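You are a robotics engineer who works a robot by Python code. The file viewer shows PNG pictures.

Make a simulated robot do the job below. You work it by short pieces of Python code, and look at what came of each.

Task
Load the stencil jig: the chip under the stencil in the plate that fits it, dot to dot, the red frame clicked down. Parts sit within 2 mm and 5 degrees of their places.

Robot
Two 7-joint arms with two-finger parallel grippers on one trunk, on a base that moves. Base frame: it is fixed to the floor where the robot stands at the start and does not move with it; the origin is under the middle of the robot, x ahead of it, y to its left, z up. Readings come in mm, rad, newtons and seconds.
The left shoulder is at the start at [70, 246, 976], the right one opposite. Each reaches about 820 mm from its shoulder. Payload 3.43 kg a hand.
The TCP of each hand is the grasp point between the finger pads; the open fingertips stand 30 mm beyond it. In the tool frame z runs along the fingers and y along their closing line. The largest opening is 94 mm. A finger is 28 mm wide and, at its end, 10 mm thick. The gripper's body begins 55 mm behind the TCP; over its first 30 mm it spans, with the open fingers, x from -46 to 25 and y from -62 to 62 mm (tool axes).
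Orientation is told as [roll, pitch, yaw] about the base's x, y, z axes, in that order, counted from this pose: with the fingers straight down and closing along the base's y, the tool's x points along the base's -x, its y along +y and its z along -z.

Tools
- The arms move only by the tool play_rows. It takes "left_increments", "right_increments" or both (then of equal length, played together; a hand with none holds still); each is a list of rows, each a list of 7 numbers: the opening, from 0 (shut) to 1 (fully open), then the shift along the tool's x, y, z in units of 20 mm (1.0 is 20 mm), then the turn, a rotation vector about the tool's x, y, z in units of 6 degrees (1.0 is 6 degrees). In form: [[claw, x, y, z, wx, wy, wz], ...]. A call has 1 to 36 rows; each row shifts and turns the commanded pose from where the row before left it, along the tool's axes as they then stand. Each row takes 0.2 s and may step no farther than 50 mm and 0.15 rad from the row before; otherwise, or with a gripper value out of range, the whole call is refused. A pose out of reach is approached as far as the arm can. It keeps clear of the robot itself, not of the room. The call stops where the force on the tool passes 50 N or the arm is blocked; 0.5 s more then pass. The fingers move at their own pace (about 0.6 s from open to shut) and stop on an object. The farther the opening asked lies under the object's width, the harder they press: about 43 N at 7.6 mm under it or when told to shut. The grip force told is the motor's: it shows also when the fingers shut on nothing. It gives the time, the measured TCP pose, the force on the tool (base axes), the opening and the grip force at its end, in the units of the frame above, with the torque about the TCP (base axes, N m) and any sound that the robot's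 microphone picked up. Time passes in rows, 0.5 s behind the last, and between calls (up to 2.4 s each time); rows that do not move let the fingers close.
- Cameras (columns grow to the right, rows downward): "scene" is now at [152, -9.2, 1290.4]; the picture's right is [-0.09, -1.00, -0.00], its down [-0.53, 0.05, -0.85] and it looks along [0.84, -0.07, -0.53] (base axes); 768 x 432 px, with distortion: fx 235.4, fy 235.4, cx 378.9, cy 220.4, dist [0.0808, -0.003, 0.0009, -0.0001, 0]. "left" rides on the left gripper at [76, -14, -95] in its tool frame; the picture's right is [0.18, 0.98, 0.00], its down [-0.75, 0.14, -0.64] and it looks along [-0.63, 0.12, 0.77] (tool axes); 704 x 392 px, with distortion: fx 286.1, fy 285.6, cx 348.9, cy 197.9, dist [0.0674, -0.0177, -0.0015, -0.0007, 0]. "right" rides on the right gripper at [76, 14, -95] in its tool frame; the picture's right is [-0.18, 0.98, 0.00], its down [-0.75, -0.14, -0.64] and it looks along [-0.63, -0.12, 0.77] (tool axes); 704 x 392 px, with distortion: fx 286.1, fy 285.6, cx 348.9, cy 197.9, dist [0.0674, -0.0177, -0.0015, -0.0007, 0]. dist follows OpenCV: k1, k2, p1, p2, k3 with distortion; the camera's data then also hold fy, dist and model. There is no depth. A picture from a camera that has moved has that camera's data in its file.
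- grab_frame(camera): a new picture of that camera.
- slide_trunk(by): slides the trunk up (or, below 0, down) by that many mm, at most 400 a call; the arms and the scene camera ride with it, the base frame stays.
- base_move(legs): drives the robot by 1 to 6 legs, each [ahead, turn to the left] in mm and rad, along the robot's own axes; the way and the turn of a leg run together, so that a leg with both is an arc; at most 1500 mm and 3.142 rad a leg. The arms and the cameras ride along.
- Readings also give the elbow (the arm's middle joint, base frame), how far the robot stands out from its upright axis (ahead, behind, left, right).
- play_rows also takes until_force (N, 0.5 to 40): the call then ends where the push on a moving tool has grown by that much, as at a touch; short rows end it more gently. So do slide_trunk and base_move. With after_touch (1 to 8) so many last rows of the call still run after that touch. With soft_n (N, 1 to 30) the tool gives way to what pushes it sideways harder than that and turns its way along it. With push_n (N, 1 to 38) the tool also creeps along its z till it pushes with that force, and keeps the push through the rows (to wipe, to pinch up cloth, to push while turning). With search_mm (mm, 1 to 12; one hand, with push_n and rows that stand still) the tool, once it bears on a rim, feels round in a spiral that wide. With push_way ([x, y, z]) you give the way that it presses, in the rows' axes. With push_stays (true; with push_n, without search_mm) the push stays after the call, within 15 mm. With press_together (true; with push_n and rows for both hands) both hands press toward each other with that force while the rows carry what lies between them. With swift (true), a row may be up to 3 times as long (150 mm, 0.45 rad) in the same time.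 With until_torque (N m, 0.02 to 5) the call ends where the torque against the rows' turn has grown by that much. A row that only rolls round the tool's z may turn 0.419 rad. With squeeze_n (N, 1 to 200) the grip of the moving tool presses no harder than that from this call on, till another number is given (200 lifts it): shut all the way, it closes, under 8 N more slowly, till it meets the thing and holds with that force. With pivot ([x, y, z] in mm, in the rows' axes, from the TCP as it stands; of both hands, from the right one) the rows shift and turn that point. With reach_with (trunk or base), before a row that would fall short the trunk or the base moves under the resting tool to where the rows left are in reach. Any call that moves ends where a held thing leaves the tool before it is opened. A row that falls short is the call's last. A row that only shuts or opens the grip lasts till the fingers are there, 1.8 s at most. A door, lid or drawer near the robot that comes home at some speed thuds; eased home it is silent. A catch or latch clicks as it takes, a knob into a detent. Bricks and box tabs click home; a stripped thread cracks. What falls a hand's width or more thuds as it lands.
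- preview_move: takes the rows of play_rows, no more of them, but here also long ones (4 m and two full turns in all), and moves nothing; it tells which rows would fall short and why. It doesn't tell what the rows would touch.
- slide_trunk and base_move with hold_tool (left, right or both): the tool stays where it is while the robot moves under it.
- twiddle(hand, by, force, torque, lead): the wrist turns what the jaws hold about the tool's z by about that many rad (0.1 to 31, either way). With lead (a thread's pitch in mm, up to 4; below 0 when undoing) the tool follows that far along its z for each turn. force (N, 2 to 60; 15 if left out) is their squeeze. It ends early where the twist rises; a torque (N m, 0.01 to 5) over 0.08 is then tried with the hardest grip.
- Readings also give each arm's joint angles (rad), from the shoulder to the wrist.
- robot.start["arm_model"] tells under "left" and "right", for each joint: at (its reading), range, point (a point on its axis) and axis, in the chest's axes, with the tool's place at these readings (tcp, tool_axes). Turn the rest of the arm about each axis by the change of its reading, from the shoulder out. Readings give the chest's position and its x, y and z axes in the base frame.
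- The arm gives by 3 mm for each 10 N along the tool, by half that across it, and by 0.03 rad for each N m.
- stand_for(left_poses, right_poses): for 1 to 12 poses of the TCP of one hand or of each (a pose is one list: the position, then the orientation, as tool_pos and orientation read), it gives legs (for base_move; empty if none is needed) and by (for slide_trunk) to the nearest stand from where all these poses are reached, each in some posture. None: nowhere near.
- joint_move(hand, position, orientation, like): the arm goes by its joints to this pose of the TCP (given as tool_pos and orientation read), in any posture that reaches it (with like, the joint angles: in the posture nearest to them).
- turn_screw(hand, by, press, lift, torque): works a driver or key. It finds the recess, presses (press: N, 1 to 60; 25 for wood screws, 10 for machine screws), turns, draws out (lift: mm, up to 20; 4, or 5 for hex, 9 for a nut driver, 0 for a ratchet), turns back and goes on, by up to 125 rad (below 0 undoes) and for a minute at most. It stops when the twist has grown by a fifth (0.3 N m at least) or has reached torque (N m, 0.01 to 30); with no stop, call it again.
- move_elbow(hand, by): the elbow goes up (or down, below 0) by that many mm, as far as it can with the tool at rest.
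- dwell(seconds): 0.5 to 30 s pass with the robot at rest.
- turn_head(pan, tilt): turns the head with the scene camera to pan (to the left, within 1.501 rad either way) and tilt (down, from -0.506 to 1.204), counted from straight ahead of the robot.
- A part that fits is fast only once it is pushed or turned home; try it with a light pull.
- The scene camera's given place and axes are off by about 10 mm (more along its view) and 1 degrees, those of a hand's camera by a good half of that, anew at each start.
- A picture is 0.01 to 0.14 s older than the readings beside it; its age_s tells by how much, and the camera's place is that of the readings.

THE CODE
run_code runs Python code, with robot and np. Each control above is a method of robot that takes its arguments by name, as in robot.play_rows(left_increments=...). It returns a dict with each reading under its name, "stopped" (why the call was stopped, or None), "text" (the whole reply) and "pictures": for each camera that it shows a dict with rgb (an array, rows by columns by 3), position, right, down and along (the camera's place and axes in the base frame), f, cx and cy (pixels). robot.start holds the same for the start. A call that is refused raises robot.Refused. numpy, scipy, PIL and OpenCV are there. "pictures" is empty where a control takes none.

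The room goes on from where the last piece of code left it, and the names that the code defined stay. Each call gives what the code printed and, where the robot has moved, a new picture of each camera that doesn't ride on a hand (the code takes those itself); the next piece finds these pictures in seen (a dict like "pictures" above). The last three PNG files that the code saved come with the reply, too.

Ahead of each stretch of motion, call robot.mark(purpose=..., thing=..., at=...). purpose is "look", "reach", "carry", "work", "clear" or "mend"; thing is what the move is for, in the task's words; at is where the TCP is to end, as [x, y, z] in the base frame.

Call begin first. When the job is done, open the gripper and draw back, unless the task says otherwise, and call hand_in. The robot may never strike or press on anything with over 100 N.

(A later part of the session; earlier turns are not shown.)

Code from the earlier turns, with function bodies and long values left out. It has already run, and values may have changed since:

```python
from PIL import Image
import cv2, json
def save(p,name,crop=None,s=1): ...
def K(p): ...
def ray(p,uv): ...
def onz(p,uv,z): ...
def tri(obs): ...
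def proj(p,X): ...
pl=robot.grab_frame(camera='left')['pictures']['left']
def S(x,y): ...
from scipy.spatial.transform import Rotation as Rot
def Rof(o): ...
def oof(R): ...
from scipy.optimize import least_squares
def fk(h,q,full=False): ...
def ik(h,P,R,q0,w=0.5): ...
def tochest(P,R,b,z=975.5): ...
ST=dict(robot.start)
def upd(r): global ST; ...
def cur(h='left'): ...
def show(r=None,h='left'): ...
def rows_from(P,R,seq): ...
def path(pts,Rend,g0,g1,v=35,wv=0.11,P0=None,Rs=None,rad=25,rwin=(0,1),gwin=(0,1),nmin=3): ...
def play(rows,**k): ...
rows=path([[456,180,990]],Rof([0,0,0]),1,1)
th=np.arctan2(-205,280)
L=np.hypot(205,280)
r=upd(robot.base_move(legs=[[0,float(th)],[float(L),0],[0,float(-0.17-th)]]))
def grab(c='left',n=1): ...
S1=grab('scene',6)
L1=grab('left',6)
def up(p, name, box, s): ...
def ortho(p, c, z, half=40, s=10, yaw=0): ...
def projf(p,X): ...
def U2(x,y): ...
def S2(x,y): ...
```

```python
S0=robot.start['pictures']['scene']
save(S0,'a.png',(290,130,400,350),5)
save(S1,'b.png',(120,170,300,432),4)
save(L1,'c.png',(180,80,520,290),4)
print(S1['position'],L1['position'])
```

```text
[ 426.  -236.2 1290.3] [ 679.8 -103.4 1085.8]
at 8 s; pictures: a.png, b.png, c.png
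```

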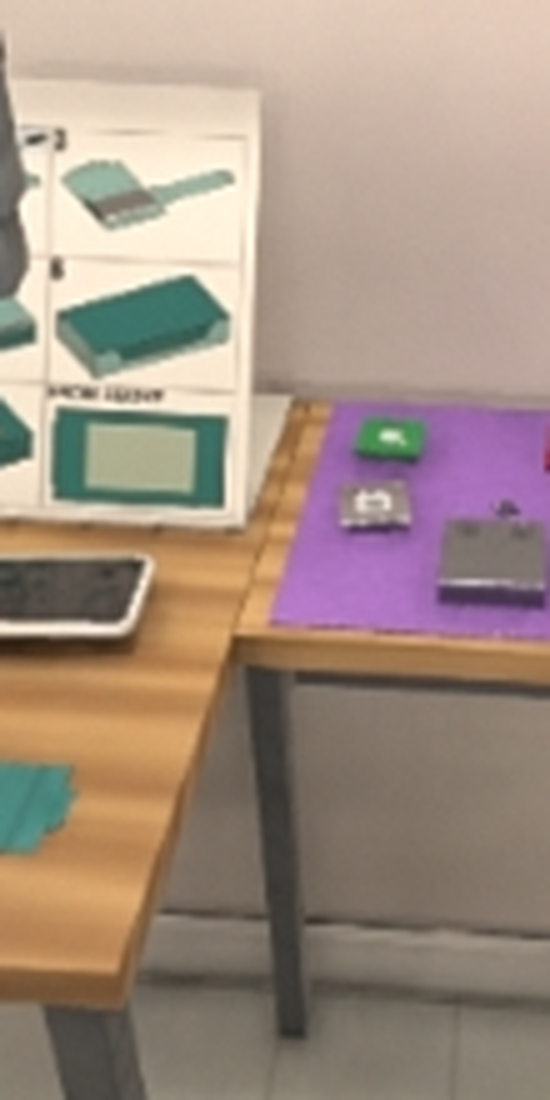

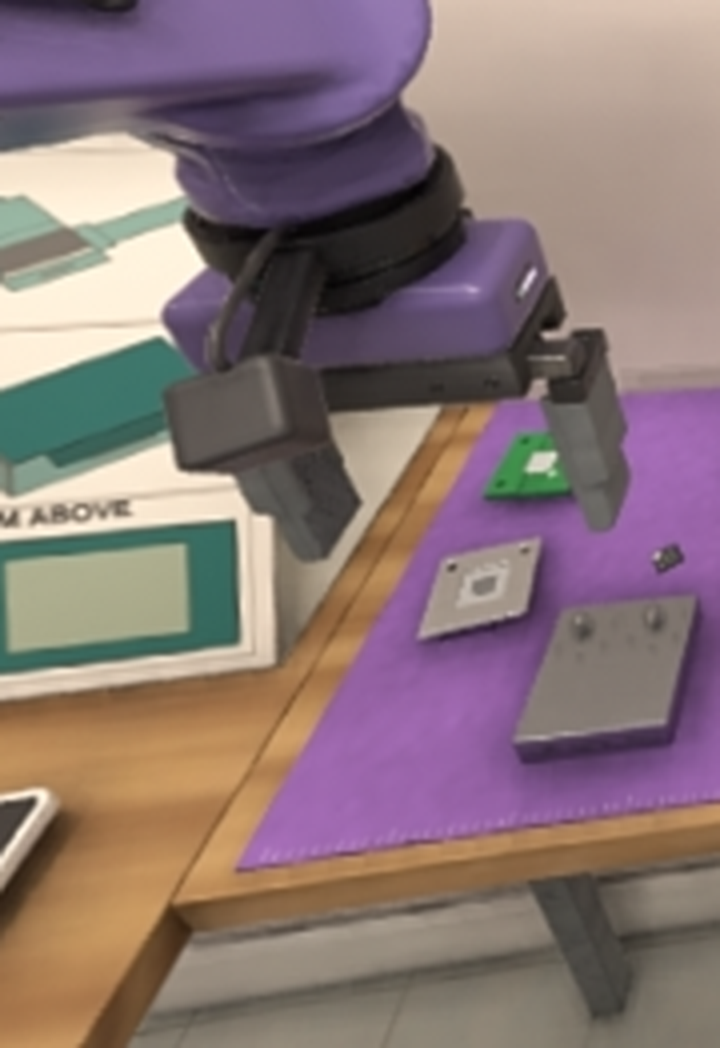

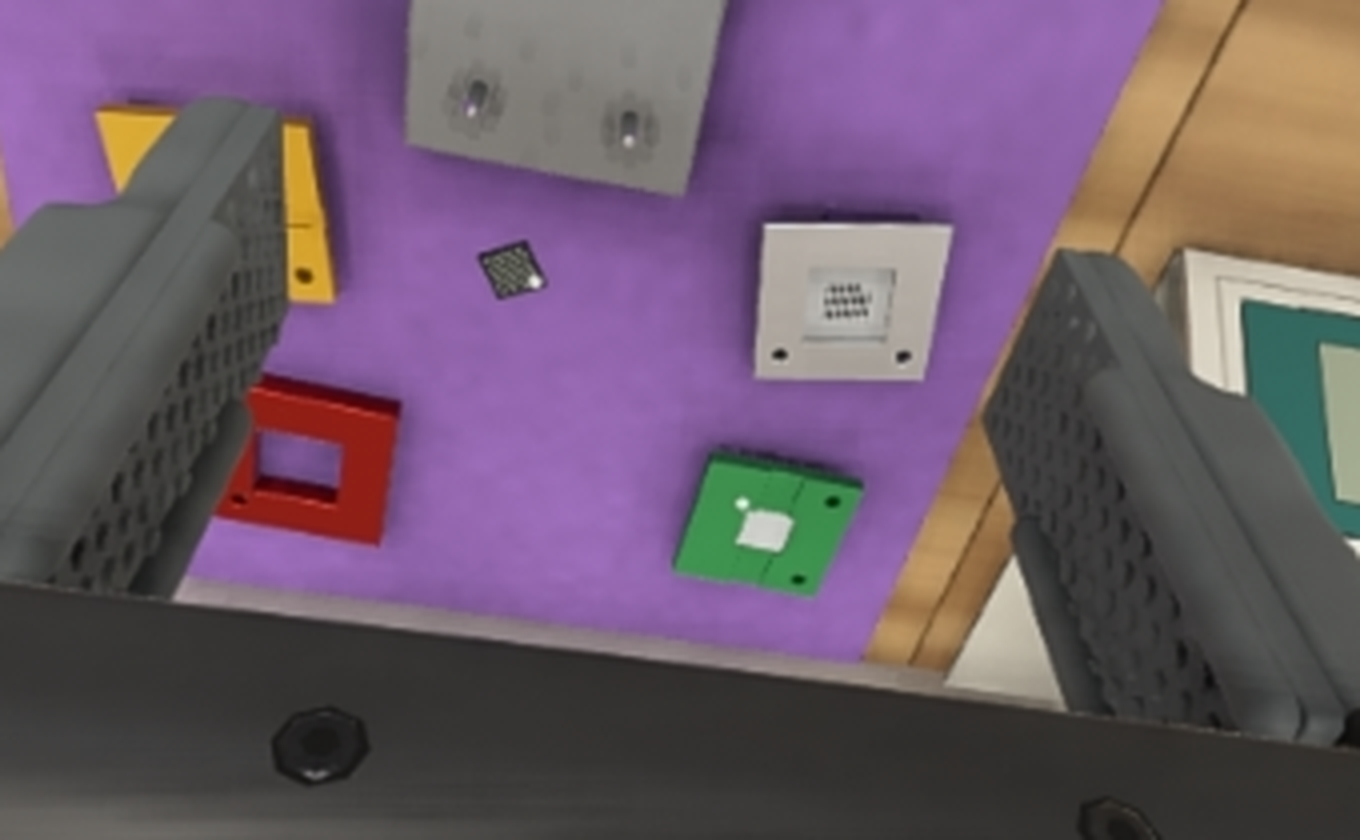

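```python
TY=-0.17
def T(X):
    X=np.array(X,float);c,s=np.cos(TY),np.sin(TY);return np.r_[c*X[0]+s*X[1],-s*X[0]+c*X[1],X[2:]]
def A(x,y): return (289.5+x/5,129.5+y/5)
def B(x,y): return (119.5+x/4,169.5+y/4)
def C(x,y): return (179.5+x/4,79.5+y/4)
for n,a,b in [('card BR',A(245,523),B(277,666)),('table corner',A(236,633),B(176,905)),('matFL',A(272,623),B(237,868)),('matBL',A(333,404),B(497,403)),('leg foot',A(292,1037),B(605,1015))]:
    x,e=tri([(S0,a),(S1,b)]);print(n,T(x).round(),np.round(e,1))
print('baseboard foot',T(onz(S0,A(400,992),0)).round(),T(onz(S0,A(200,980),0)).round(),T(onz(S1,B(400,985),0)).round())
for z in (822,830):
  print('L1 matBL',T(onz(L1,C(862,660),z)).round(),'card BR',T(onz(L1,C(1185,250),z)).round(),'S0 card',T(onz(S0,A(245,523),z)).round(),'green',T(onz(L1,C(765,531),z+15)).round(), 'S0 green',T(onz(S0,A(392,436),z+15)).round())
o,d=ray(S0,A(260,92))
for t in range(650,900,25): print(T(o+d*t).round())
```

```text
card BR [809. 210. 808.] [2.5 2.5]
table corner [707. 194. 797.] [1.8 1.8]
matFL [715. 173. 801.] [0.4 0.4]
matBL [1008.  184.  794.] [0.6 0.6]
leg foot [941. 259.  -7.] [0.1 0.1]
baseboard foot [1000.  141.    0.] [998. 380.   0.] [992. 480.   0.]
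L1 matBL [976. 133. 822.] card BR [807. 167. 822.] S0 card [792. 207. 822.] green [909.  81. 837.] S0 green [889. 118. 837.]
L1 matBL [967. 129. 830.] card BR [804. 163. 830.] S0 card [781. 204. 830.] green [902.  79. 845.] S0 green [876. 116. 845.]
[ 761.  163. 1121.]
[ 785.  169. 1114.]
[ 808.  175. 1108.]
[ 832.  180. 1101.]
[ 855.  186. 1095.]
[ 879.  192. 1088.]
[ 902.  197. 1082.]
[ 926.  203. 1075.]
[ 949.  209. 1069.]
[ 973.  214. 1062.]
at 8 s; pictures: none, as the robot has not moved
```

```python
def W(X):
    X=np.array(X,float);c,s=np.cos(TY),np.sin(TY);return np.r_[c*X[0]-s*X[1],s*X[0]+c*X[1],X[2:]]
def Ry(deg): return Rof([0,0,TY+np.radians(deg)])
print(T(cur()[0]))
robot.mark(purpose='reach',thing='green plate',at=[float(x) for x in W([905,80,872]).round()])
rows=path([W([835,45,950])],Ry(42),1,0.72)
print(len(rows),robot.preview_move(left_increments=rows)['text'])
r=play(rows);print(ST['left_elbow'])
L2=grab('left',6);S2p=grab('scene',4)
up(L2,'b.png',(100,120,650,392),3)
```

```text
[764.12978504  28.28500699 989.        ]
9 every row is in reach
stopped: None | t 10.2 | pos [832.2, -97.2, 951.7] ori [-0.001, 0.0, 0.564] F [0.0, -0.3, 0.2] T [0.02, -0.02, -0.01] w 68.2 gf 0.0
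    left_joint angles: [2.747, 0.01, 0.145, 1.541, 0.342, -1.433, 1.299]
    left joints allow a turn about the tool's z of: [5.76, -1.745]
    robot x, y, heading: [277.0, -204.3, -0.167]
[523.3, 6.4, 1233.4]
at 10 s; pictures: scene, b.png
```

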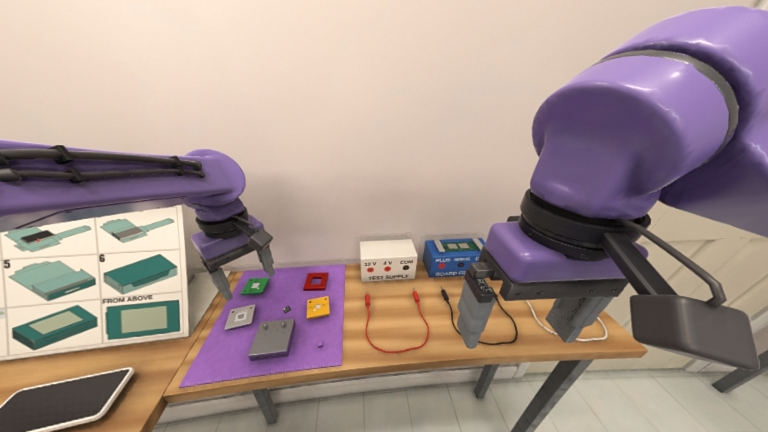

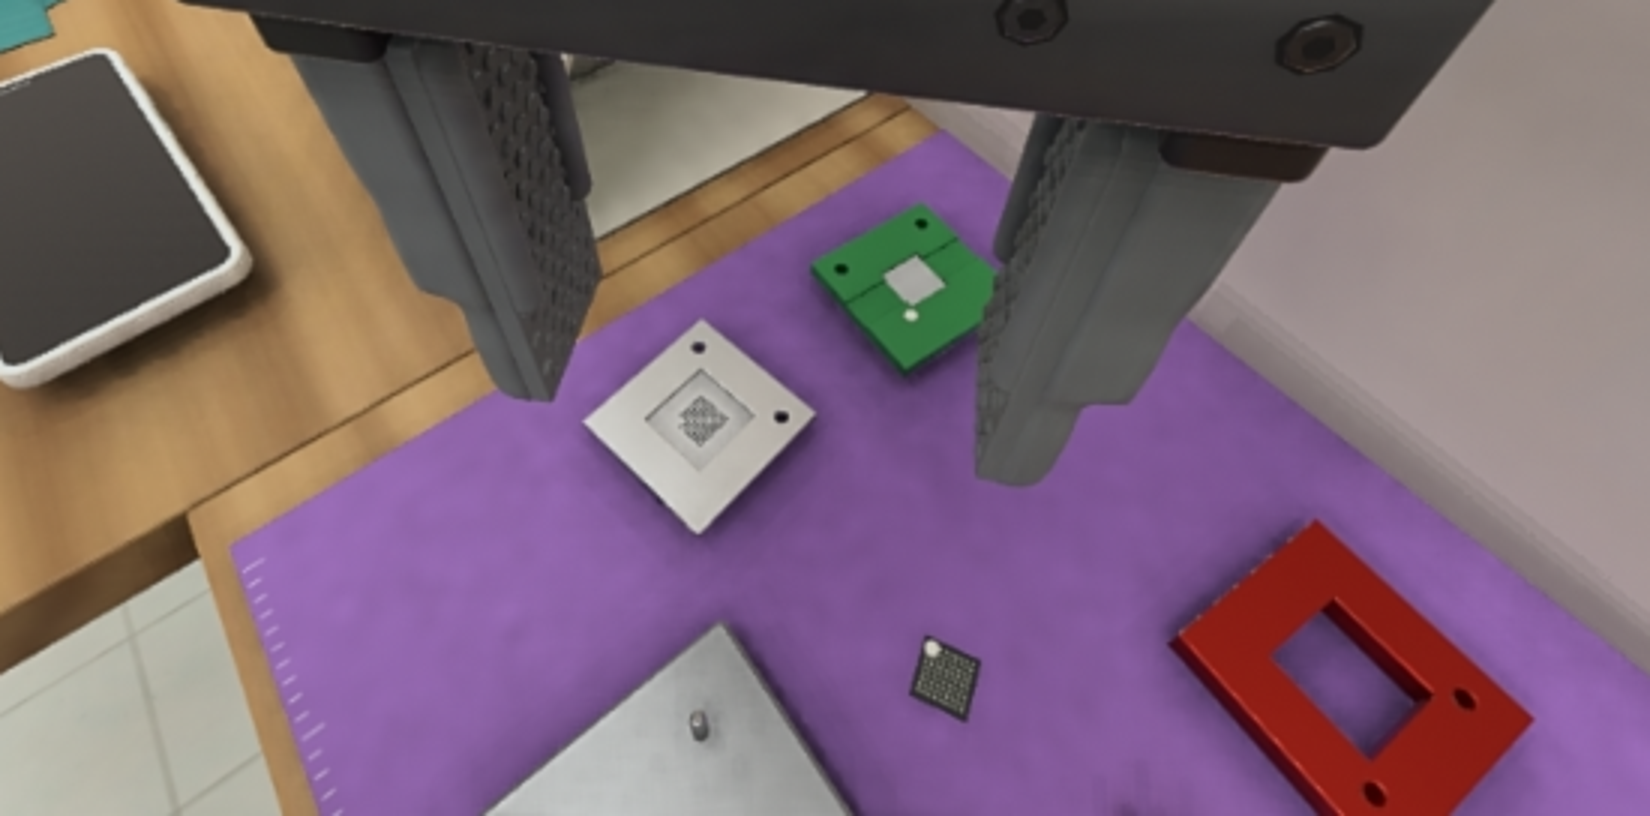

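```python
def blob(p,uv,r=5,dark=True,ch=None,it=3):
    img=p['rgb'].astype(float)
    g=img.sum(2) if ch is None else img@np.array(ch,float)
    u,v=uv
    for _ in range(it):
        s=8;gg=np.arange(-r*s,r*s+1)/s
        X,Y=np.meshgrid(gg,gg)
        z=cv2.remap(g.astype(np.float32),(X+u).astype(np.float32),(Y+v).astype(np.float32),cv2.INTER_CUBIC)
        rr=np.hypot(X,Y);bg=np.median(z[(rr>r-1)&(rr<=r)])
        d=(bg-z) if dark else (z-bg);d[rr>r]=0
        m=d>0.5*d[rr<r*.6].max()
        from scipy import ndimage as ndi
        lab,n=ndi.label(m);i=np.unravel_index(np.argmax(d*(rr<r*.6)),d.shape);m=lab==lab[i]
        u+=X[m].mean();v+=Y[m].mean()
    return np.array([u,v])
def und(p,uv):
    return cv2.undistortPointsIter(np.array(uv,float).reshape(-1,1,2),K(p),np.array(p['dist'],float),None,None,(3,50,1e-9))[:,0]
def dis(p,xy):
    xy=np.atleast_2d(xy);return cv2.projectPoints(np.c_[xy,np.ones(len(xy))],np.zeros(3),np.zeros(3),K(p),np.array(p['dist'],float))[0][:,0]
from scipy import ndimage as ndi
def edgepts(p,a,b,w=2.5,trim=.15,ch=None,sign=0):
    img=p['rgb'].astype(np.float32)
    a=np.array(a,float);b=np.array(b,float);Ln=np.linalg.norm(b-a);t=(b-a)/Ln;n=np.array([-t[1],t[0]])
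    ts=np.linspace(trim,1-trim,max(5,int(Ln*(1-2*trim))))
    na,nb=und(p,[a,b]);base=dis(p,na+np.outer(ts,nb-na))
    ds=np.arange(-w-1,w+1.01,.1)
    XY=base[:,None,:]+ds[None,:,None]*n
    z=np.stack([ndi.map_coordinates(img[...,c],[XY[...,1],XY[...,0]],order=3,mode='nearest') for c in range(3)],-1)
    gr=ndi.gaussian_filter1d(z,4,axis=1,order=1)
    if ch is None: g=np.linalg.norm(gr,axis=2)
    else:
        g=gr@np.array(ch,float); g=np.abs(g) if sign==0 else g*sign
    g[:,:10]=0;g[:,-10:]=0
    i=g.argmax(1)
    return base+ds[i][:,None]*n
def fitline(p,pts):
    x=und(p,pts);w=np.ones(len(x))
    for _ in range(6):
        c=(x*w[:,None]).sum(0)/w.sum();u,s,vt=np.linalg.svd((x-c)*np.sqrt(w)[:,None]);n=vt[1];r=(x-c)@n*p['f'];w=1/(1+(r/.3)**2)
    return np.r_[n,-n@c]
def quad(p,cs,w=2.,chs=None,it=2,trim=.15):
    cs=np.array(cs,float)
    for _ in range(it):
        Ls=[fitline(p,edgepts(p,cs[i],cs[(i+1)%4],w,trim,None if chs is None else chs[i])) for i in range(4)]
        o=[]
        for i in range(4):
            x=np.cross(Ls[i-1],Ls[i]);o.append(x[:2]/x[2])
        cs=dis(p,np.array(o));w=min(w,1.2)
    return cs
def Ub(box,s): return lambda x,y:(703.5-(box[0]+x/s),391.5-(box[1]+y/s))
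u1=Ub((275,150),5);u2=Ub((100,120),3)
OBS={}  # name -> {view:uv}
V={'L1':L1,'L2':L2}
def add(n,v,uv): OBS.setdefault(n,{})[v]=np.array(uv,float)
def addq(n,v,cs):
    for i,c in enumerate(cs): add(n+str(i),v,c)
add('g_h0','L1',blob(L1,u1(246,85),4));add('g_h1','L1',blob(L1,u1(204,182),4));add('g_dot','L1',blob(L1,u1(317,180),3,False))
add('g_h0','L2',blob(L2,u2(921,223),4));add('g_h1','L2',blob(L2,u2(841,268),4));add('g_dot','L2',blob(L2,u2(911,315),4,False))
add('s_h0','L1',blob(L1,u1(115,363),4));add('s_h1','L1',blob(L1,u1(270,366),4))
add('s_h0','L2',blob(L2,u2(698,347),4));add('s_h1','L2',blob(L2,u2(781,416),5))
add('c_dot','L1',blob(L1,u1(575,458),3,False,[0,1,0]));add('c_dot','L2',blob(L2,u2(932,649),4,False,[0,1,0]))
addq('s_c','L1',quad(L1,[u1(91,335),u1(302,339),u1(291,531),u1(54,528)],chs=[[0,1,0]]*4))
addq('s_c','L2',quad(L2,[u2(701,319),u2(817,413),u2(699,534),u2(583,422)],chs=[[0,1,0]]*4))
addq('c_c','L1',quad(L1,[u1(558,450),u1(625,434),u1(651,490),u1(588,509)],1.2,chs=[[1,0,1]]*4))
addq('c_c','L2',quad(L2,[u2(924,634),u2(982,658),u2(968,722),u2(909,694)],1.2,chs=[[1,0,1]]*4))
addq('g_p','L1',quad(L1,[u1(268,119),u1(328,124),u1(313,173),u1(252,166)],1.2))
addq('g_p','L2',quad(L2,[u2(916,255),u2(946,283),u2(912,306),u2(883,279)],1.2))
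add('r_h0','L1',blob(L1,u1(946,185),3));add('r_h0','L2',blob(L2,u2(1464,698),7))
for n,a,b in [('j_c0',u1(391,565),u2(721,623)),('mat_BL',C(862,660),u2(944,129)),('mat_FL',U2(430,706),u2(230,545)),('r_c0',u1(771,127),u2(1316,519))]:
    add(n,'L1',a);add(n,'L2',b)
for n,o in OBS.items():
    x,e=tri([(V[v],uv) for v,uv in o.items()]);print(n,T(x).round(1),np.round(e,2))
def overlay(v,name,box,s,extra=None):
    p=V[v] if isinstance(v,str) else v
    im=np.array(Image.fromarray(p['rgb']).rotate(180).crop(box).resize(((box[2]-box[0])*s,(box[3]-box[1])*s),Image.BICUBIC))
    f=lambda uv:(int(round((703.5-uv[0]-box[0])*s*16-8)),int(round((391.5-uv[1]-box[1])*s*16-8)))
    if isinstance(v,str):
        for n,o in OBS.items():
            if v in o: cv2.circle(im,f(o[v]),32,(255,255,0),-1,cv2.LINE_AA,4)
    for pl_ in (extra or []):
        pl_=np.atleast_2d(pl_)
        if len(pl_)==1: cv2.circle(im,f(pl_[0]),32,(0,255,255),-1,cv2.LINE_AA,4)
        else: cv2.polylines(im,[np.array([f(q) for q in pl_],np.int32)],False,(0,255,255),1,cv2.LINE_AA,4)
    Image.fromarray(im).save(name)
overlay('L2','a.png',(280,175,450,370),7)
overlay('L1','b.png',(275,150,445,300),7)
```

```text
g_h0 [950.4 104.2 813.5] [0.43 0.43]
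g_h1 [915.6 106.7 812.4] [0.55 0.55]
g_dot [920.8  78.4 813.3] [0.63 0.63]
s_h0 [861.  113.  807.6] [0.58 0.58]
s_h1 [867.3  77.8 807.1] [0.69 0.69]
c_dot [860.3   5.1 800.4] [0.98 0.98]
s_c0 [868.  121.6 807.6] [0.6 0.6]
s_c1 [876.2  71.9 808.5] [0.51 0.51]
s_c2 [827.   63.6 807.4] [0.97 0.97]
s_c3 [818.9 113.8 805.6] [0.82 0.82]
c_c0 [860.4   7.7 803.6] [1.14 1.14]
c_c1 [868.5  -4.5 800.7] [1.05 1.05]
c_c2 [855.5 -11.9 799.5] [1.26 1.26]
c_c3 [848.9   1.8 797. ] [0.82 0.82]
g_p0 [940.   95.6 812.5] [0.35 0.35]
g_p1 [939.3  80.6 811.8] [0.64 0.64]
g_p2 [923.3  81.3 812.2] [0.61 0.61]
g_p3 [925.1  96.9 811.1] [0.58 0.58]
r_h0 [952.  -78.2 809.2] [1.17 1.17]
j_c0 [817.9  39.5 818. ] [0.56 0.56]
mat_BL [1007.6  145.9  793.8] [0.72 0.72]
mat_FL [723.5 146.3 796.1] [1.25 1.25]
r_c0 [963.5 -34.2 810.8] [1.02 1.02]
at 10 s; pictures: a.png, b.png
```

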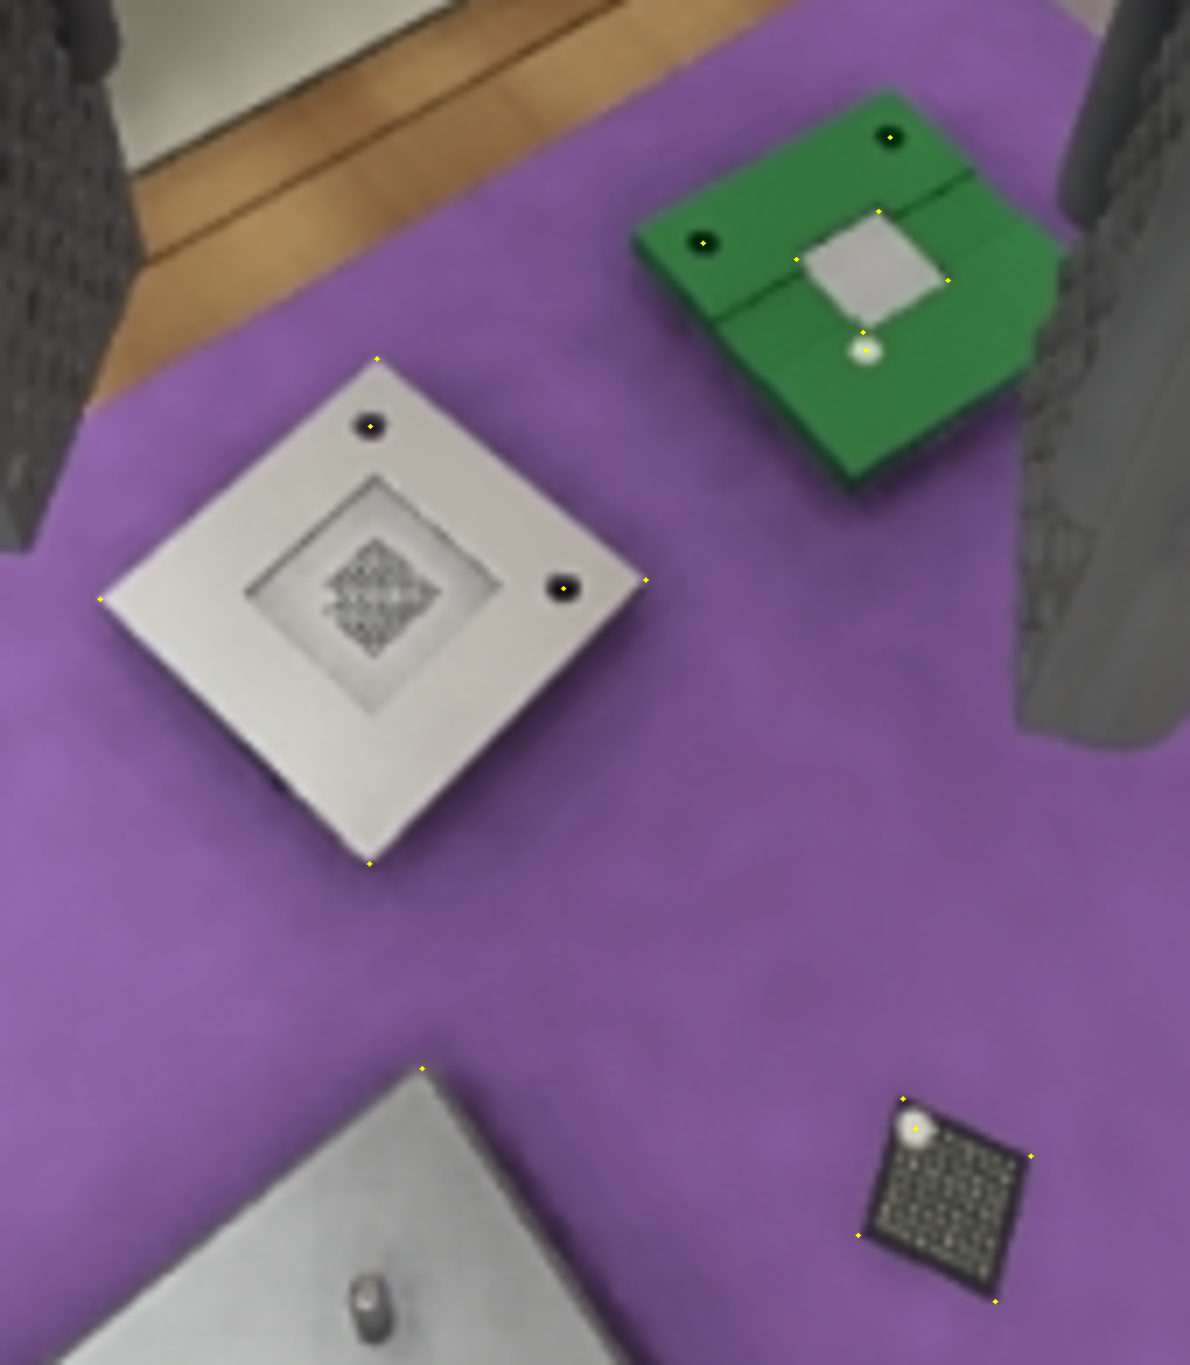

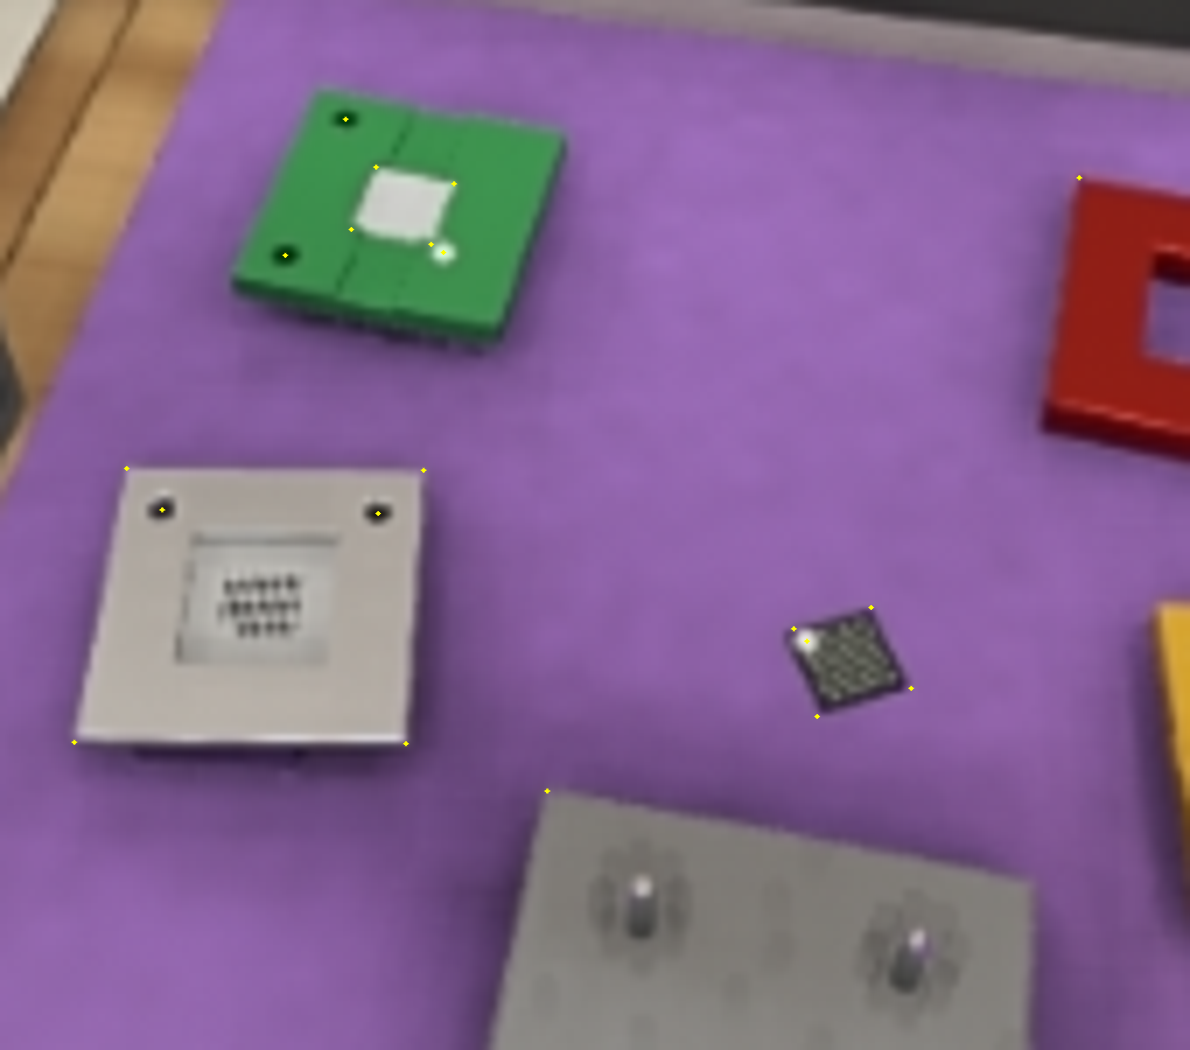

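```python
def zoom(p,box,s,gam=1.0):
    im=Image.fromarray(p['rgb']).rotate(180).crop(box);im=im.resize((im.width*s,im.height*s),Image.BICUBIC)
    a=np.array(im).astype(float)/255
    return (np.clip(a**gam,0,1)*255).astype(np.uint8)
a=np.hstack([zoom(L1,(205,170,295,260),8,.7),zoom(L1,(435,210,525,300),8,.7)])
b=np.hstack([zoom(L2,(230,175,320,265),8,.7),zoom(L2,(405,205,495,295),8,.7)])
Image.fromarray(np.vstack([a,b])).save('a.png')
for p in (robot.start['pictures'].get('left',pl),L1,L2):
    print(p['position'],p['right'],p['down'],p['along'])
for p in (L1,L2):
    Rc=np.array([p['right'],p['down'],p['along']]).T
    print(p['R'].T@(p['position']-p['P']),(p['R'].T@Rc).T.round(4))
r=robot.grab_frame(camera='left');print(r.keys(),r['pictures']['left']['position'])
```

```text
[ 489.   129.8 1238.5] [-1.847e-01  9.828e-01  2.000e-04] [0.7535 0.1416 0.642 ] [ 0.631   0.1187 -0.7667]
[ 679.8 -103.4 1085.8] [-1.630e-02  9.999e-01 -3.000e-04] [0.7665 0.0126 0.6421] [ 0.642   0.0102 -0.7666]
[ 774.8 -148.2 1046.7] [-0.6801  0.7332 -0.0023] [0.5616 0.5229 0.6411] [ 0.4712  0.4347 -0.7674]
[ 76.73256726 -15.0875801  -96.73845175] [[ 0.1852  0.9827  0.0015]
 [-0.7527  0.1427 -0.6427]
 [-0.6318  0.1179  0.7661]]
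[ 75.77321324 -12.51192397 -94.98753557] [[ 0.1828  0.9832  0.0013]
 [-0.7541  0.1411 -0.6412]
 [-0.6306  0.1163  0.7673]]
dict_keys(['stopped', 'text', 'taken', 'pictures']) [ 774.8 -148.2 1046.7]
at 10 s; pictures: a.png
```

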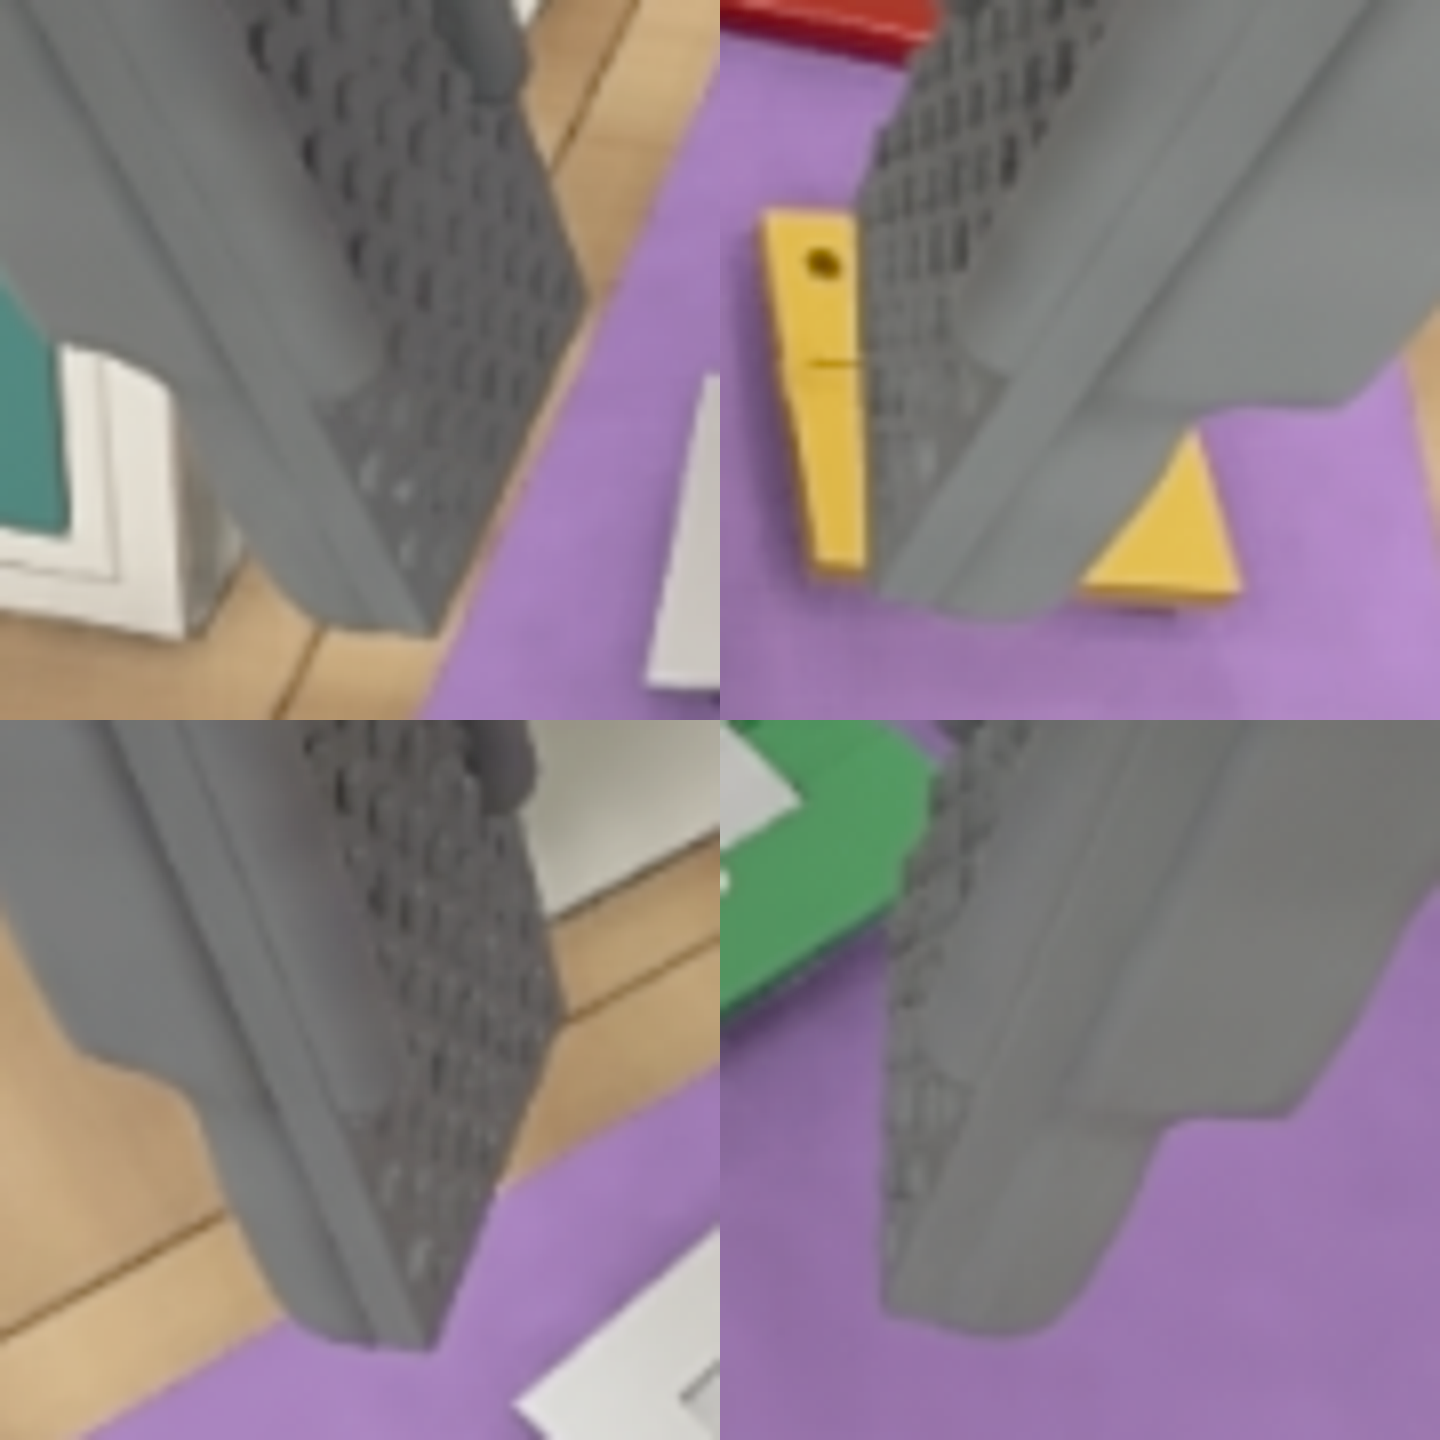

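```python
MP=np.array([76.,-14,-95])
Rc0=np.array([[-0.1847,0.9828,0.0],[0.7535,0.1416,0.642],[0.631,0.1187,-0.7667]]).T
MR=Rof([0,-0.0005,0]).T@Rc0
MR=Rot.from_matrix(MR).as_matrix();print(MR.T.round(4))
def camdict(P,R,mp=None,mr=None):
    mp=MPc if mp is None else mp;mr=MRc if mr is None else mr
    Rc=R@mr
    return dict(position=P+R@mp,right=Rc[:,0],down=Rc[:,1],along=Rc[:,2],f=286.1,fy=285.6,cx=348.9,cy=197.9,dist=L1['dist'])
def poseof(p):
    Rc=Rot.from_matrix(np.array([p['right'],p['down'],p['along']]).T).as_matrix()
    R=Rc@MR.T;return p['position']-R@MP,R
def Z(box,s,x,y): return (703.5-(box[0]+x/s),391.5-(box[1]+y/s))
FING=[(94.0,1,1,Z((205,170),8,436,637)),(94.0,1,-1,Z((205,170),8,588,300)),(94.0,-1,1,Z((435,210),8,156,596)),(94.0,-1,-1,Z((435,210),8,137,197)),
      (67.9,1,1,Z((230,175),8,434,632)),(67.9,1,-1,Z((230,175),8,568,292)),(67.9,-1,1,Z((405,205),8,162,592))]
c=camdict(np.zeros(3),np.eye(3),MP,MR)
for w,sy,sx,uv in FING:
    o,d=ray(c,uv);print(w,sy,sx,(o+d*(sy*w/2-o[1])/d[1]).round(1),onz(c,uv,30).round(1))
for p in (L1,L2): print(poseof(p)[0].round(1),oof(poseof(p)[1]).round(4),p['P'],oof(p['R']).round(4))
def fkw(q,ST):
    P,R=fk('left',q);Rb=np.array(ST['chest axes']).T
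    return Rb@P+ST['chest position'],Rb@R
P,R=fkw(ST['left_joint angles'],ST);print(P,oof(R),ST['chest position'],ST['chest axes'])
```

```text
[[ 1.847e-01  9.828e-01 -1.000e-04]
 [-7.538e-01  1.416e-01 -6.416e-01]
 [-6.306e-01  1.186e-01  7.670e-01]]
94.0 1 1 [13.7 47.  36.1] [16.6 44.2 30. ]
94.0 1 -1 [-13.4  47.   35.8] [-9.4 44.3 30. ]
94.0 -1 1 [ 18.7 -47.   26.2] [ 16.9 -48.   30. ]
94.0 -1 -1 [ -6.9 -47.   26.4] [ -9.3 -48.   30. ]
67.9 1 1 [13.7 34.  36.4] [16.8 31.6 30. ]
67.9 1 -1 [-13.7  34.   36.9] [-9.  31.5 30. ]
67.9 -1 1 [ 20.7 -34.   21.9] [ 16.8 -35.3  30. ]
[ 757.1 -102.5  990.8] [-0.0003 -0.0007 -0.1695] [ 757.9 -101.4  989. ] [ 0.001  0.001 -0.17 ]
[831.8 -96.1 951.6] [-2.50e-03  2.00e-04  5.62e-01] [832.2 -97.2 951.7] [-0.001  0.     0.564]
[831.96367039 -95.48952523 951.95838798] [-0.00179796 -0.00098859  0.56364251] [277.6, -200.3, 975.6] [[0.9856, -0.1692, 0.0], [0.1692, 0.9856, 0.0001], [0.0, -0.0001, 1.0]]
at 10 s; pictures: none, as the robot has not moved
```

```python
GROUP={'s_h':'s','s_c':'s','g_h':'g','g_d':'g','g_c':'g','mat':'m','c_d':'c','c_c':'c','r_h':'r','r_c':'r','j_c':'j','g_p':'gp'}
SIG={'mat':.7,'j_c':.6,'r_c':.6,'c_c':.6,'g_p':.5,'r_h':.4}
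POSE={}
def regview(v,p):
    V[v]=p;P,R=poseof(p)
    Pm=(2*P+p['P'])/3;Rm=Rot.from_matrix([R,p['R']]).mean().as_matrix();POSE[v]=(Pm,Rm)
regview('L1',L1);regview('L2',L2)
PT={};CAM={};PFIT={}
def BA(verbose=True,views=None):
    global MPc,MRc,FW
    vs=[v for v in POSE if views is None or v in views]
    names=[n for n in OBS if sum(v in vs for v in OBS[n])>=2]
    gs=sorted({GROUP.get(n[:3],n) for n in names})
    X0=np.array([tri([(CAM.get(v,V[v]),uv) for v,uv in OBS[n].items() if v in vs])[0] for n in names])
    z0=[np.mean([X0[i,2] for i,n in enumerate(names) if GROUP.get(n[:3],n)==g]) for g in gs]
    gi=[gs.index(GROUP.get(n[:3],n)) for n in names]
    x0=np.r_[np.zeros(6),13.2,np.zeros(6*len(vs)),z0,X0[:,:2].ravel()]
    idx={v:[i for i,n in enumerate(names) if v in OBS[n]] for v in vs}
    ob={v:np.array([OBS[names[i]][v] for i in idx[v]]) for v in vs}
    sg={v:np.array([SIG.get(names[i][:3],.25) for i in idx[v]]) for v in vs}
    def unpack(x):
        mp=MP+x[:3];mr=Rot.from_rotvec(x[3:6]/200).as_matrix()@MR
        dv=x[7:7+6*len(vs)].reshape(-1,6);k=7+6*len(vs)
        z=x[k:k+len(gs)];X=np.c_[x[k+len(gs):].reshape(-1,2),z[gi]]
        ps_={v:(POSE[v][0]+dv[i,:3],Rot.from_rotvec(dv[i,3:]/200).as_matrix()@POSE[v][1]) for i,v in enumerate(vs)}
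        return mp,mr,dv,X,ps_
    def f(x):
        mp,mr,dv,X,ps_=unpack(x)
        r=[x[:3]/4,x[3:6]/2.2,(dv[:,:3]/.45).ravel(),(dv[:,3:]/.22).ravel()]
        c=camdict(np.zeros(3),np.eye(3),mp,mr)
        r.append(((projf(c,[[sx*x[6],sy*w/2,30] for w,sy,sx,uv in FING])-[q[3] for q in FING])/.5).ravel())
        for v in vs:
            if len(idx[v]): r.append(((projf(camdict(*ps_[v],mp,mr),X[idx[v]])-ob[v])/sg[v][:,None]).ravel())
        return np.concatenate(r)
    s=least_squares(f,x0,loss='soft_l1',f_scale=1.5)
    mp,mr,dv,X,ps_=unpack(s.x);MPc,MRc,FW=mp,mr,s.x[6]
    sd=np.sqrt(np.diag(np.linalg.inv(s.jac.T@s.jac)))
    for v in vs: PFIT[v]=ps_[v];CAM[v]=dict(camdict(*ps_[v]),rgb=V[v]['rgb'])
    for n,x in zip(names,X): PT[n]=x
    if verbose:
        print('rms',np.sqrt(np.mean(s.fun**2)).round(2),'mount',s.x[:3].round(2),np.degrees(s.x[3:6]/200).round(2),'sd',sd[:6].round(2),'fw',FW.round(2))
        for i,v in enumerate(vs): print(v,dv[i,:3].round(2),(dv[i,3:]*5).round(1),'mrad')
        k=7+6*len(vs);print({g:(round(s.x[k+i],1),round(sd[k+i],1)) for i,g in enumerate(gs)})
        for n in names: print(n,T(PT[n]).round(1),[round(float(np.linalg.norm(projf(CAM[v],PT[n])[0]-OBS[n][v])),1) for v in vs if v in OBS[n]])
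BA()
save(S2p,'a.png',(140,130,360,380),5)
```

```text
rms 0.41 mount [-3.72  0.74 -2.86] [-0.28  0.54 -0.21] sd [0.79 0.74 0.5  0.84 1.14 0.59] fw 13.2
L1 [ 0.11  0.43 -0.15] [0.4 0.1 0.1] mrad
L2 [-0.11 -0.43  0.15] [-0.3 -0.1  0. ] mrad
{'c': (np.float64(800.4), np.float64(2.7)), 'g': (np.float64(812.3), np.float64(2.7)), 'gp': (np.float64(810.9), np.float64(3.0)), 'j': (np.float64(820.1), np.float64(2.9)), 'm': (np.float64(799.9), np.float64(2.8)), 'r': (np.float64(804.5), np.float64(5.4)), 's': (np.float64(808.7), np.float64(2.2))}
g_h0 [951.9 108.2 812.3] [0.1, 0.1]
g_h1 [916.2 110.2 812.3] [0.0, 0.0]
g_dot [922.2  82.1 812.3] [0.1, 0.1]
s_h0 [861.1 116.1 808.7] [0.1, 0.1]
s_h1 [867.3  80.6 808.7] [0.1, 0.1]
c_dot [861.2   8.1 800.4] [0.1, 0.1]
s_c0 [868.1 124.6 808.7] [0.1, 0.1]
s_c1 [876.8  75.1 808.7] [0.2, 0.1]
s_c2 [827.3  66.5 808.7] [0.2, 0.2]
s_c3 [818.5 116.  808.7] [0.1, 0.1]
c_c0 [862.4  10.9 800.4] [0.7, 0.4]
c_c1 [869.5  -1.5 800.4] [0.2, 0.1]
c_c2 [856.1  -8.9 800.4] [0.4, 0.2]
c_c3 [848.5   4.5 800.4] [0.6, 0.4]
g_p0 [941.7  99.7 810.9] [0.2, 0.1]
g_p1 [940.7  84.4 810.9] [0.1, 0.1]
g_p2 [924.8  85.2 810.9] [0.1, 0.1]
g_p3 [925.9 100.4 810.9] [0.1, 0.0]
r_h0 [956.6 -76.3 804.5] [0.1, 0.1]
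j_c0 [818.1  42.1 820.1] [0.3, 0.2]
mat_BL [1001.9  146.   799.9] [1.0, 0.7]
mat_FL [723.3 148.1 799.9] [0.4, 0.5]
r_c0 [969.5 -31.5 804.5] [0.3, 0.1]
at 10 s; pictures: a.png
```

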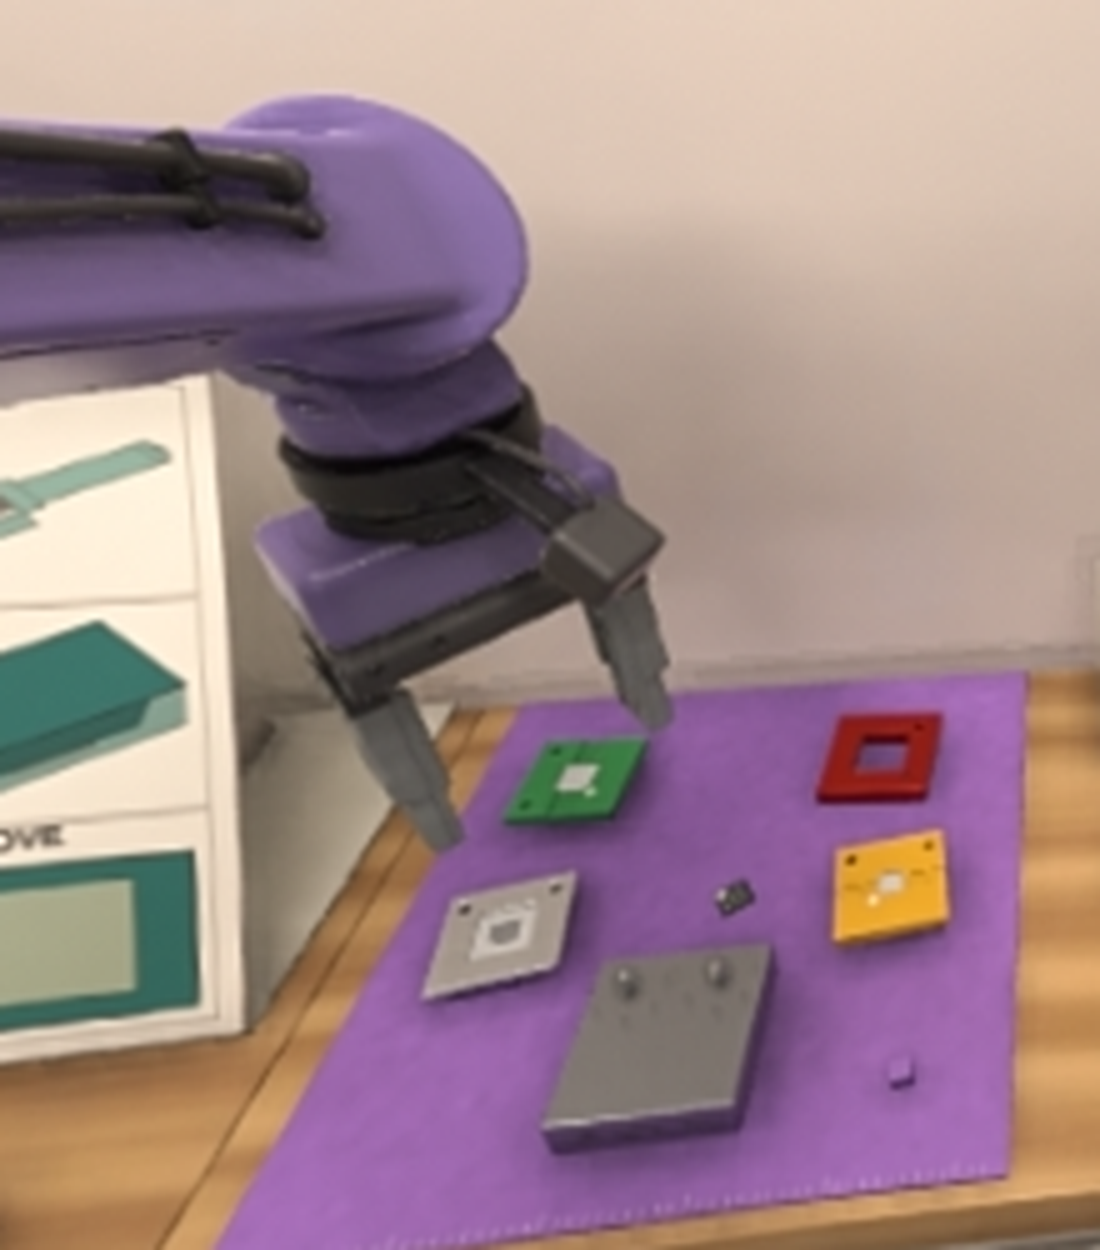

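```python
def D(x,y): return (139.5+x/5,129.5+y/5)
so={'g_h0':D(556,750),'g_h1':D(525,805),'g_dot':D(591,792),'s_h0':D(464,909),'s_h1':D(556,888),'c_dot':D(719,896),'j_c0':D(602,957),'mat_BL':D(521,705),'r_c0':D(841,713),'mat_FL':B(237,868),'s_c3':D(420,1000),'r_h0':D(918,727)}
def fixs(p,x):
    Rc=np.array([p['right'],p['down'],p['along']]).T;Rn=Rc@Rot.from_rotvec(x[3:]).as_matrix()
    return dict(p,position=p['position']+Rc@x[:3],right=Rn[:,0],down=Rn[:,1],along=Rn[:,2])
s=least_squares(lambda x:np.r_[((projf(fixs(S2p,x),[PT[n] for n in so])-list(so.values()))/.5).ravel(),x[:3]/10,x[3:]/.02],np.zeros(6));SX=s.x
print(SX[:3].round(1),np.degrees(SX[3:]).round(2),np.abs(s.fun).max())
S0c,S2c=fixs(S0,SX),fixs(S2p,SX)
x,e=tri([(S0c,A(260,92)),(S2c,D(212,372))]);print('card top',T(x),e);CT=x
x,e=tri([(S0c,A(245,523)),(S2c,D(243,1032))]);print('card bottom',T(x),e);CB=x
print('baseboard',T(onz(S0c,A(400,992),0)).round(),T(onz(fixs(S1,SX),B(400,985),0)).round())
wc=cur()[0]+[0,0,190]
for uv in (D(528,260),D(330,96),D(470,155)):
    o,d=ray(S2c,uv);print('wrist silhouette',np.linalg.norm(np.cross(wc-o,d)).round())
b=(277.3,-203,-0.169)
q=np.array(ST['left_joint angles'])
for z in (900,840):
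    P,R=tochest(W([933,91,z]),Ry(87),b);q,e=ik('left',P,R,q)
    pts=[T(Rot.from_euler('z',b[2]).apply(p)+[b[0],b[1],975.5]) for p in fk('left',q,True)[2]]
    print(q.round(2),e,pts[3].round(),pts[5].round())
    ts=np.linspace(0,1,50)[:,None]
    print('min dist',min(np.linalg.norm(T(CB+(CT-CB)*u)-(pts[4]+(pts[5]-pts[4])*ts),axis=1).min() for u in np.linspace(0,1,30)))
```

```text
[11.9 -7.5  7.4] [-0.58  1.3  -0.03] 1.1875627305591374
card top [ 940.92166919  171.21920487 1057.84125121] [np.float64(10.06128626840178), np.float64(10.061286268401822)]
card bottom [814.02504049 180.19372794 807.36455509] [np.float64(0.36664242675240066), np.float64(0.3666424267524562)]
baseboard [997.  97.   0.] [994. 437.   0.]
wrist silhouette 48.0
wrist silhouette 44.0
wrist silhouette 46.0
[ 2.35 -0.02 -0.03  1.07  0.48 -1.52  1.95] 0.0029891738551658885 [ 604.   87. 1158.] [ 933.   91. 1090.]
min dist 86.79626685815796
[ 2.28 -0.03 -0.04  1.14  0.44 -1.35  1.88] 0.0006448725271648113 [ 616.   85. 1141.] [ 933.   91. 1030.]
min dist 81.26710118550473
at 10 s; pictures: none, as the robot has not moved
```

```python
c=camdict(np.zeros(3),np.eye(3))
print('rail',onz(c,U2(310,245),-55),onz(c,U2(1122,340),-55))
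def best():
    return PFIT[LAST]
LAST='L2'
P0,Rs=best()
rows=path([W([928,88,915]),W([933,91.5,868])],Ry(86.8),.72,.72,P0=P0,Rs=Rs,rwin=(0,.8),v=30)
print(len(rows),robot.preview_move(left_increments=rows)['text'])
r=play(rows);print(ST['left_elbow'])
L3=grab('left',6);regview('L3',L3);print(T(POSE['L3'][0]),np.degrees(oof(POSE['L3'][1])-[0,0,TY]))
CAM['L3']=dict(camdict(*POSE['L3']),rgb=L3['rgb'])
overlay('L3','b.png',(100,150,600,392),3,[projf(CAM['L3'],x) for x in PT.values()])
```

```text
rail [ 24.83046229  44.3879787  -55.        ] [ 24.07433246 -45.83643955 -55.        ]
12 every row is in reach
stopped: None | t 13.0 | pos [934.5, -68.1, 866.5] ori [0.003, 0.005, 1.347] F [-0.1, 0.4, -0.6] T [-0.05, 0.03, -0.03] w 68.2 gf 0.0
    left_joint angles: [2.316, -0.058, -0.073, 1.117, 0.511, -1.426, 1.881]
    left joints allow a turn about the tool's z of: [5.585, -1.222]
    robot x, y, heading: [277.0, -204.3, -0.167]
[618.3, -25.8, 1151.5]
[933.00904619  90.83195583 867.35456517] [8.46299611e-02 1.87629629e-01 8.68609171e+01]
at 13 s; pictures: scene, b.png
```

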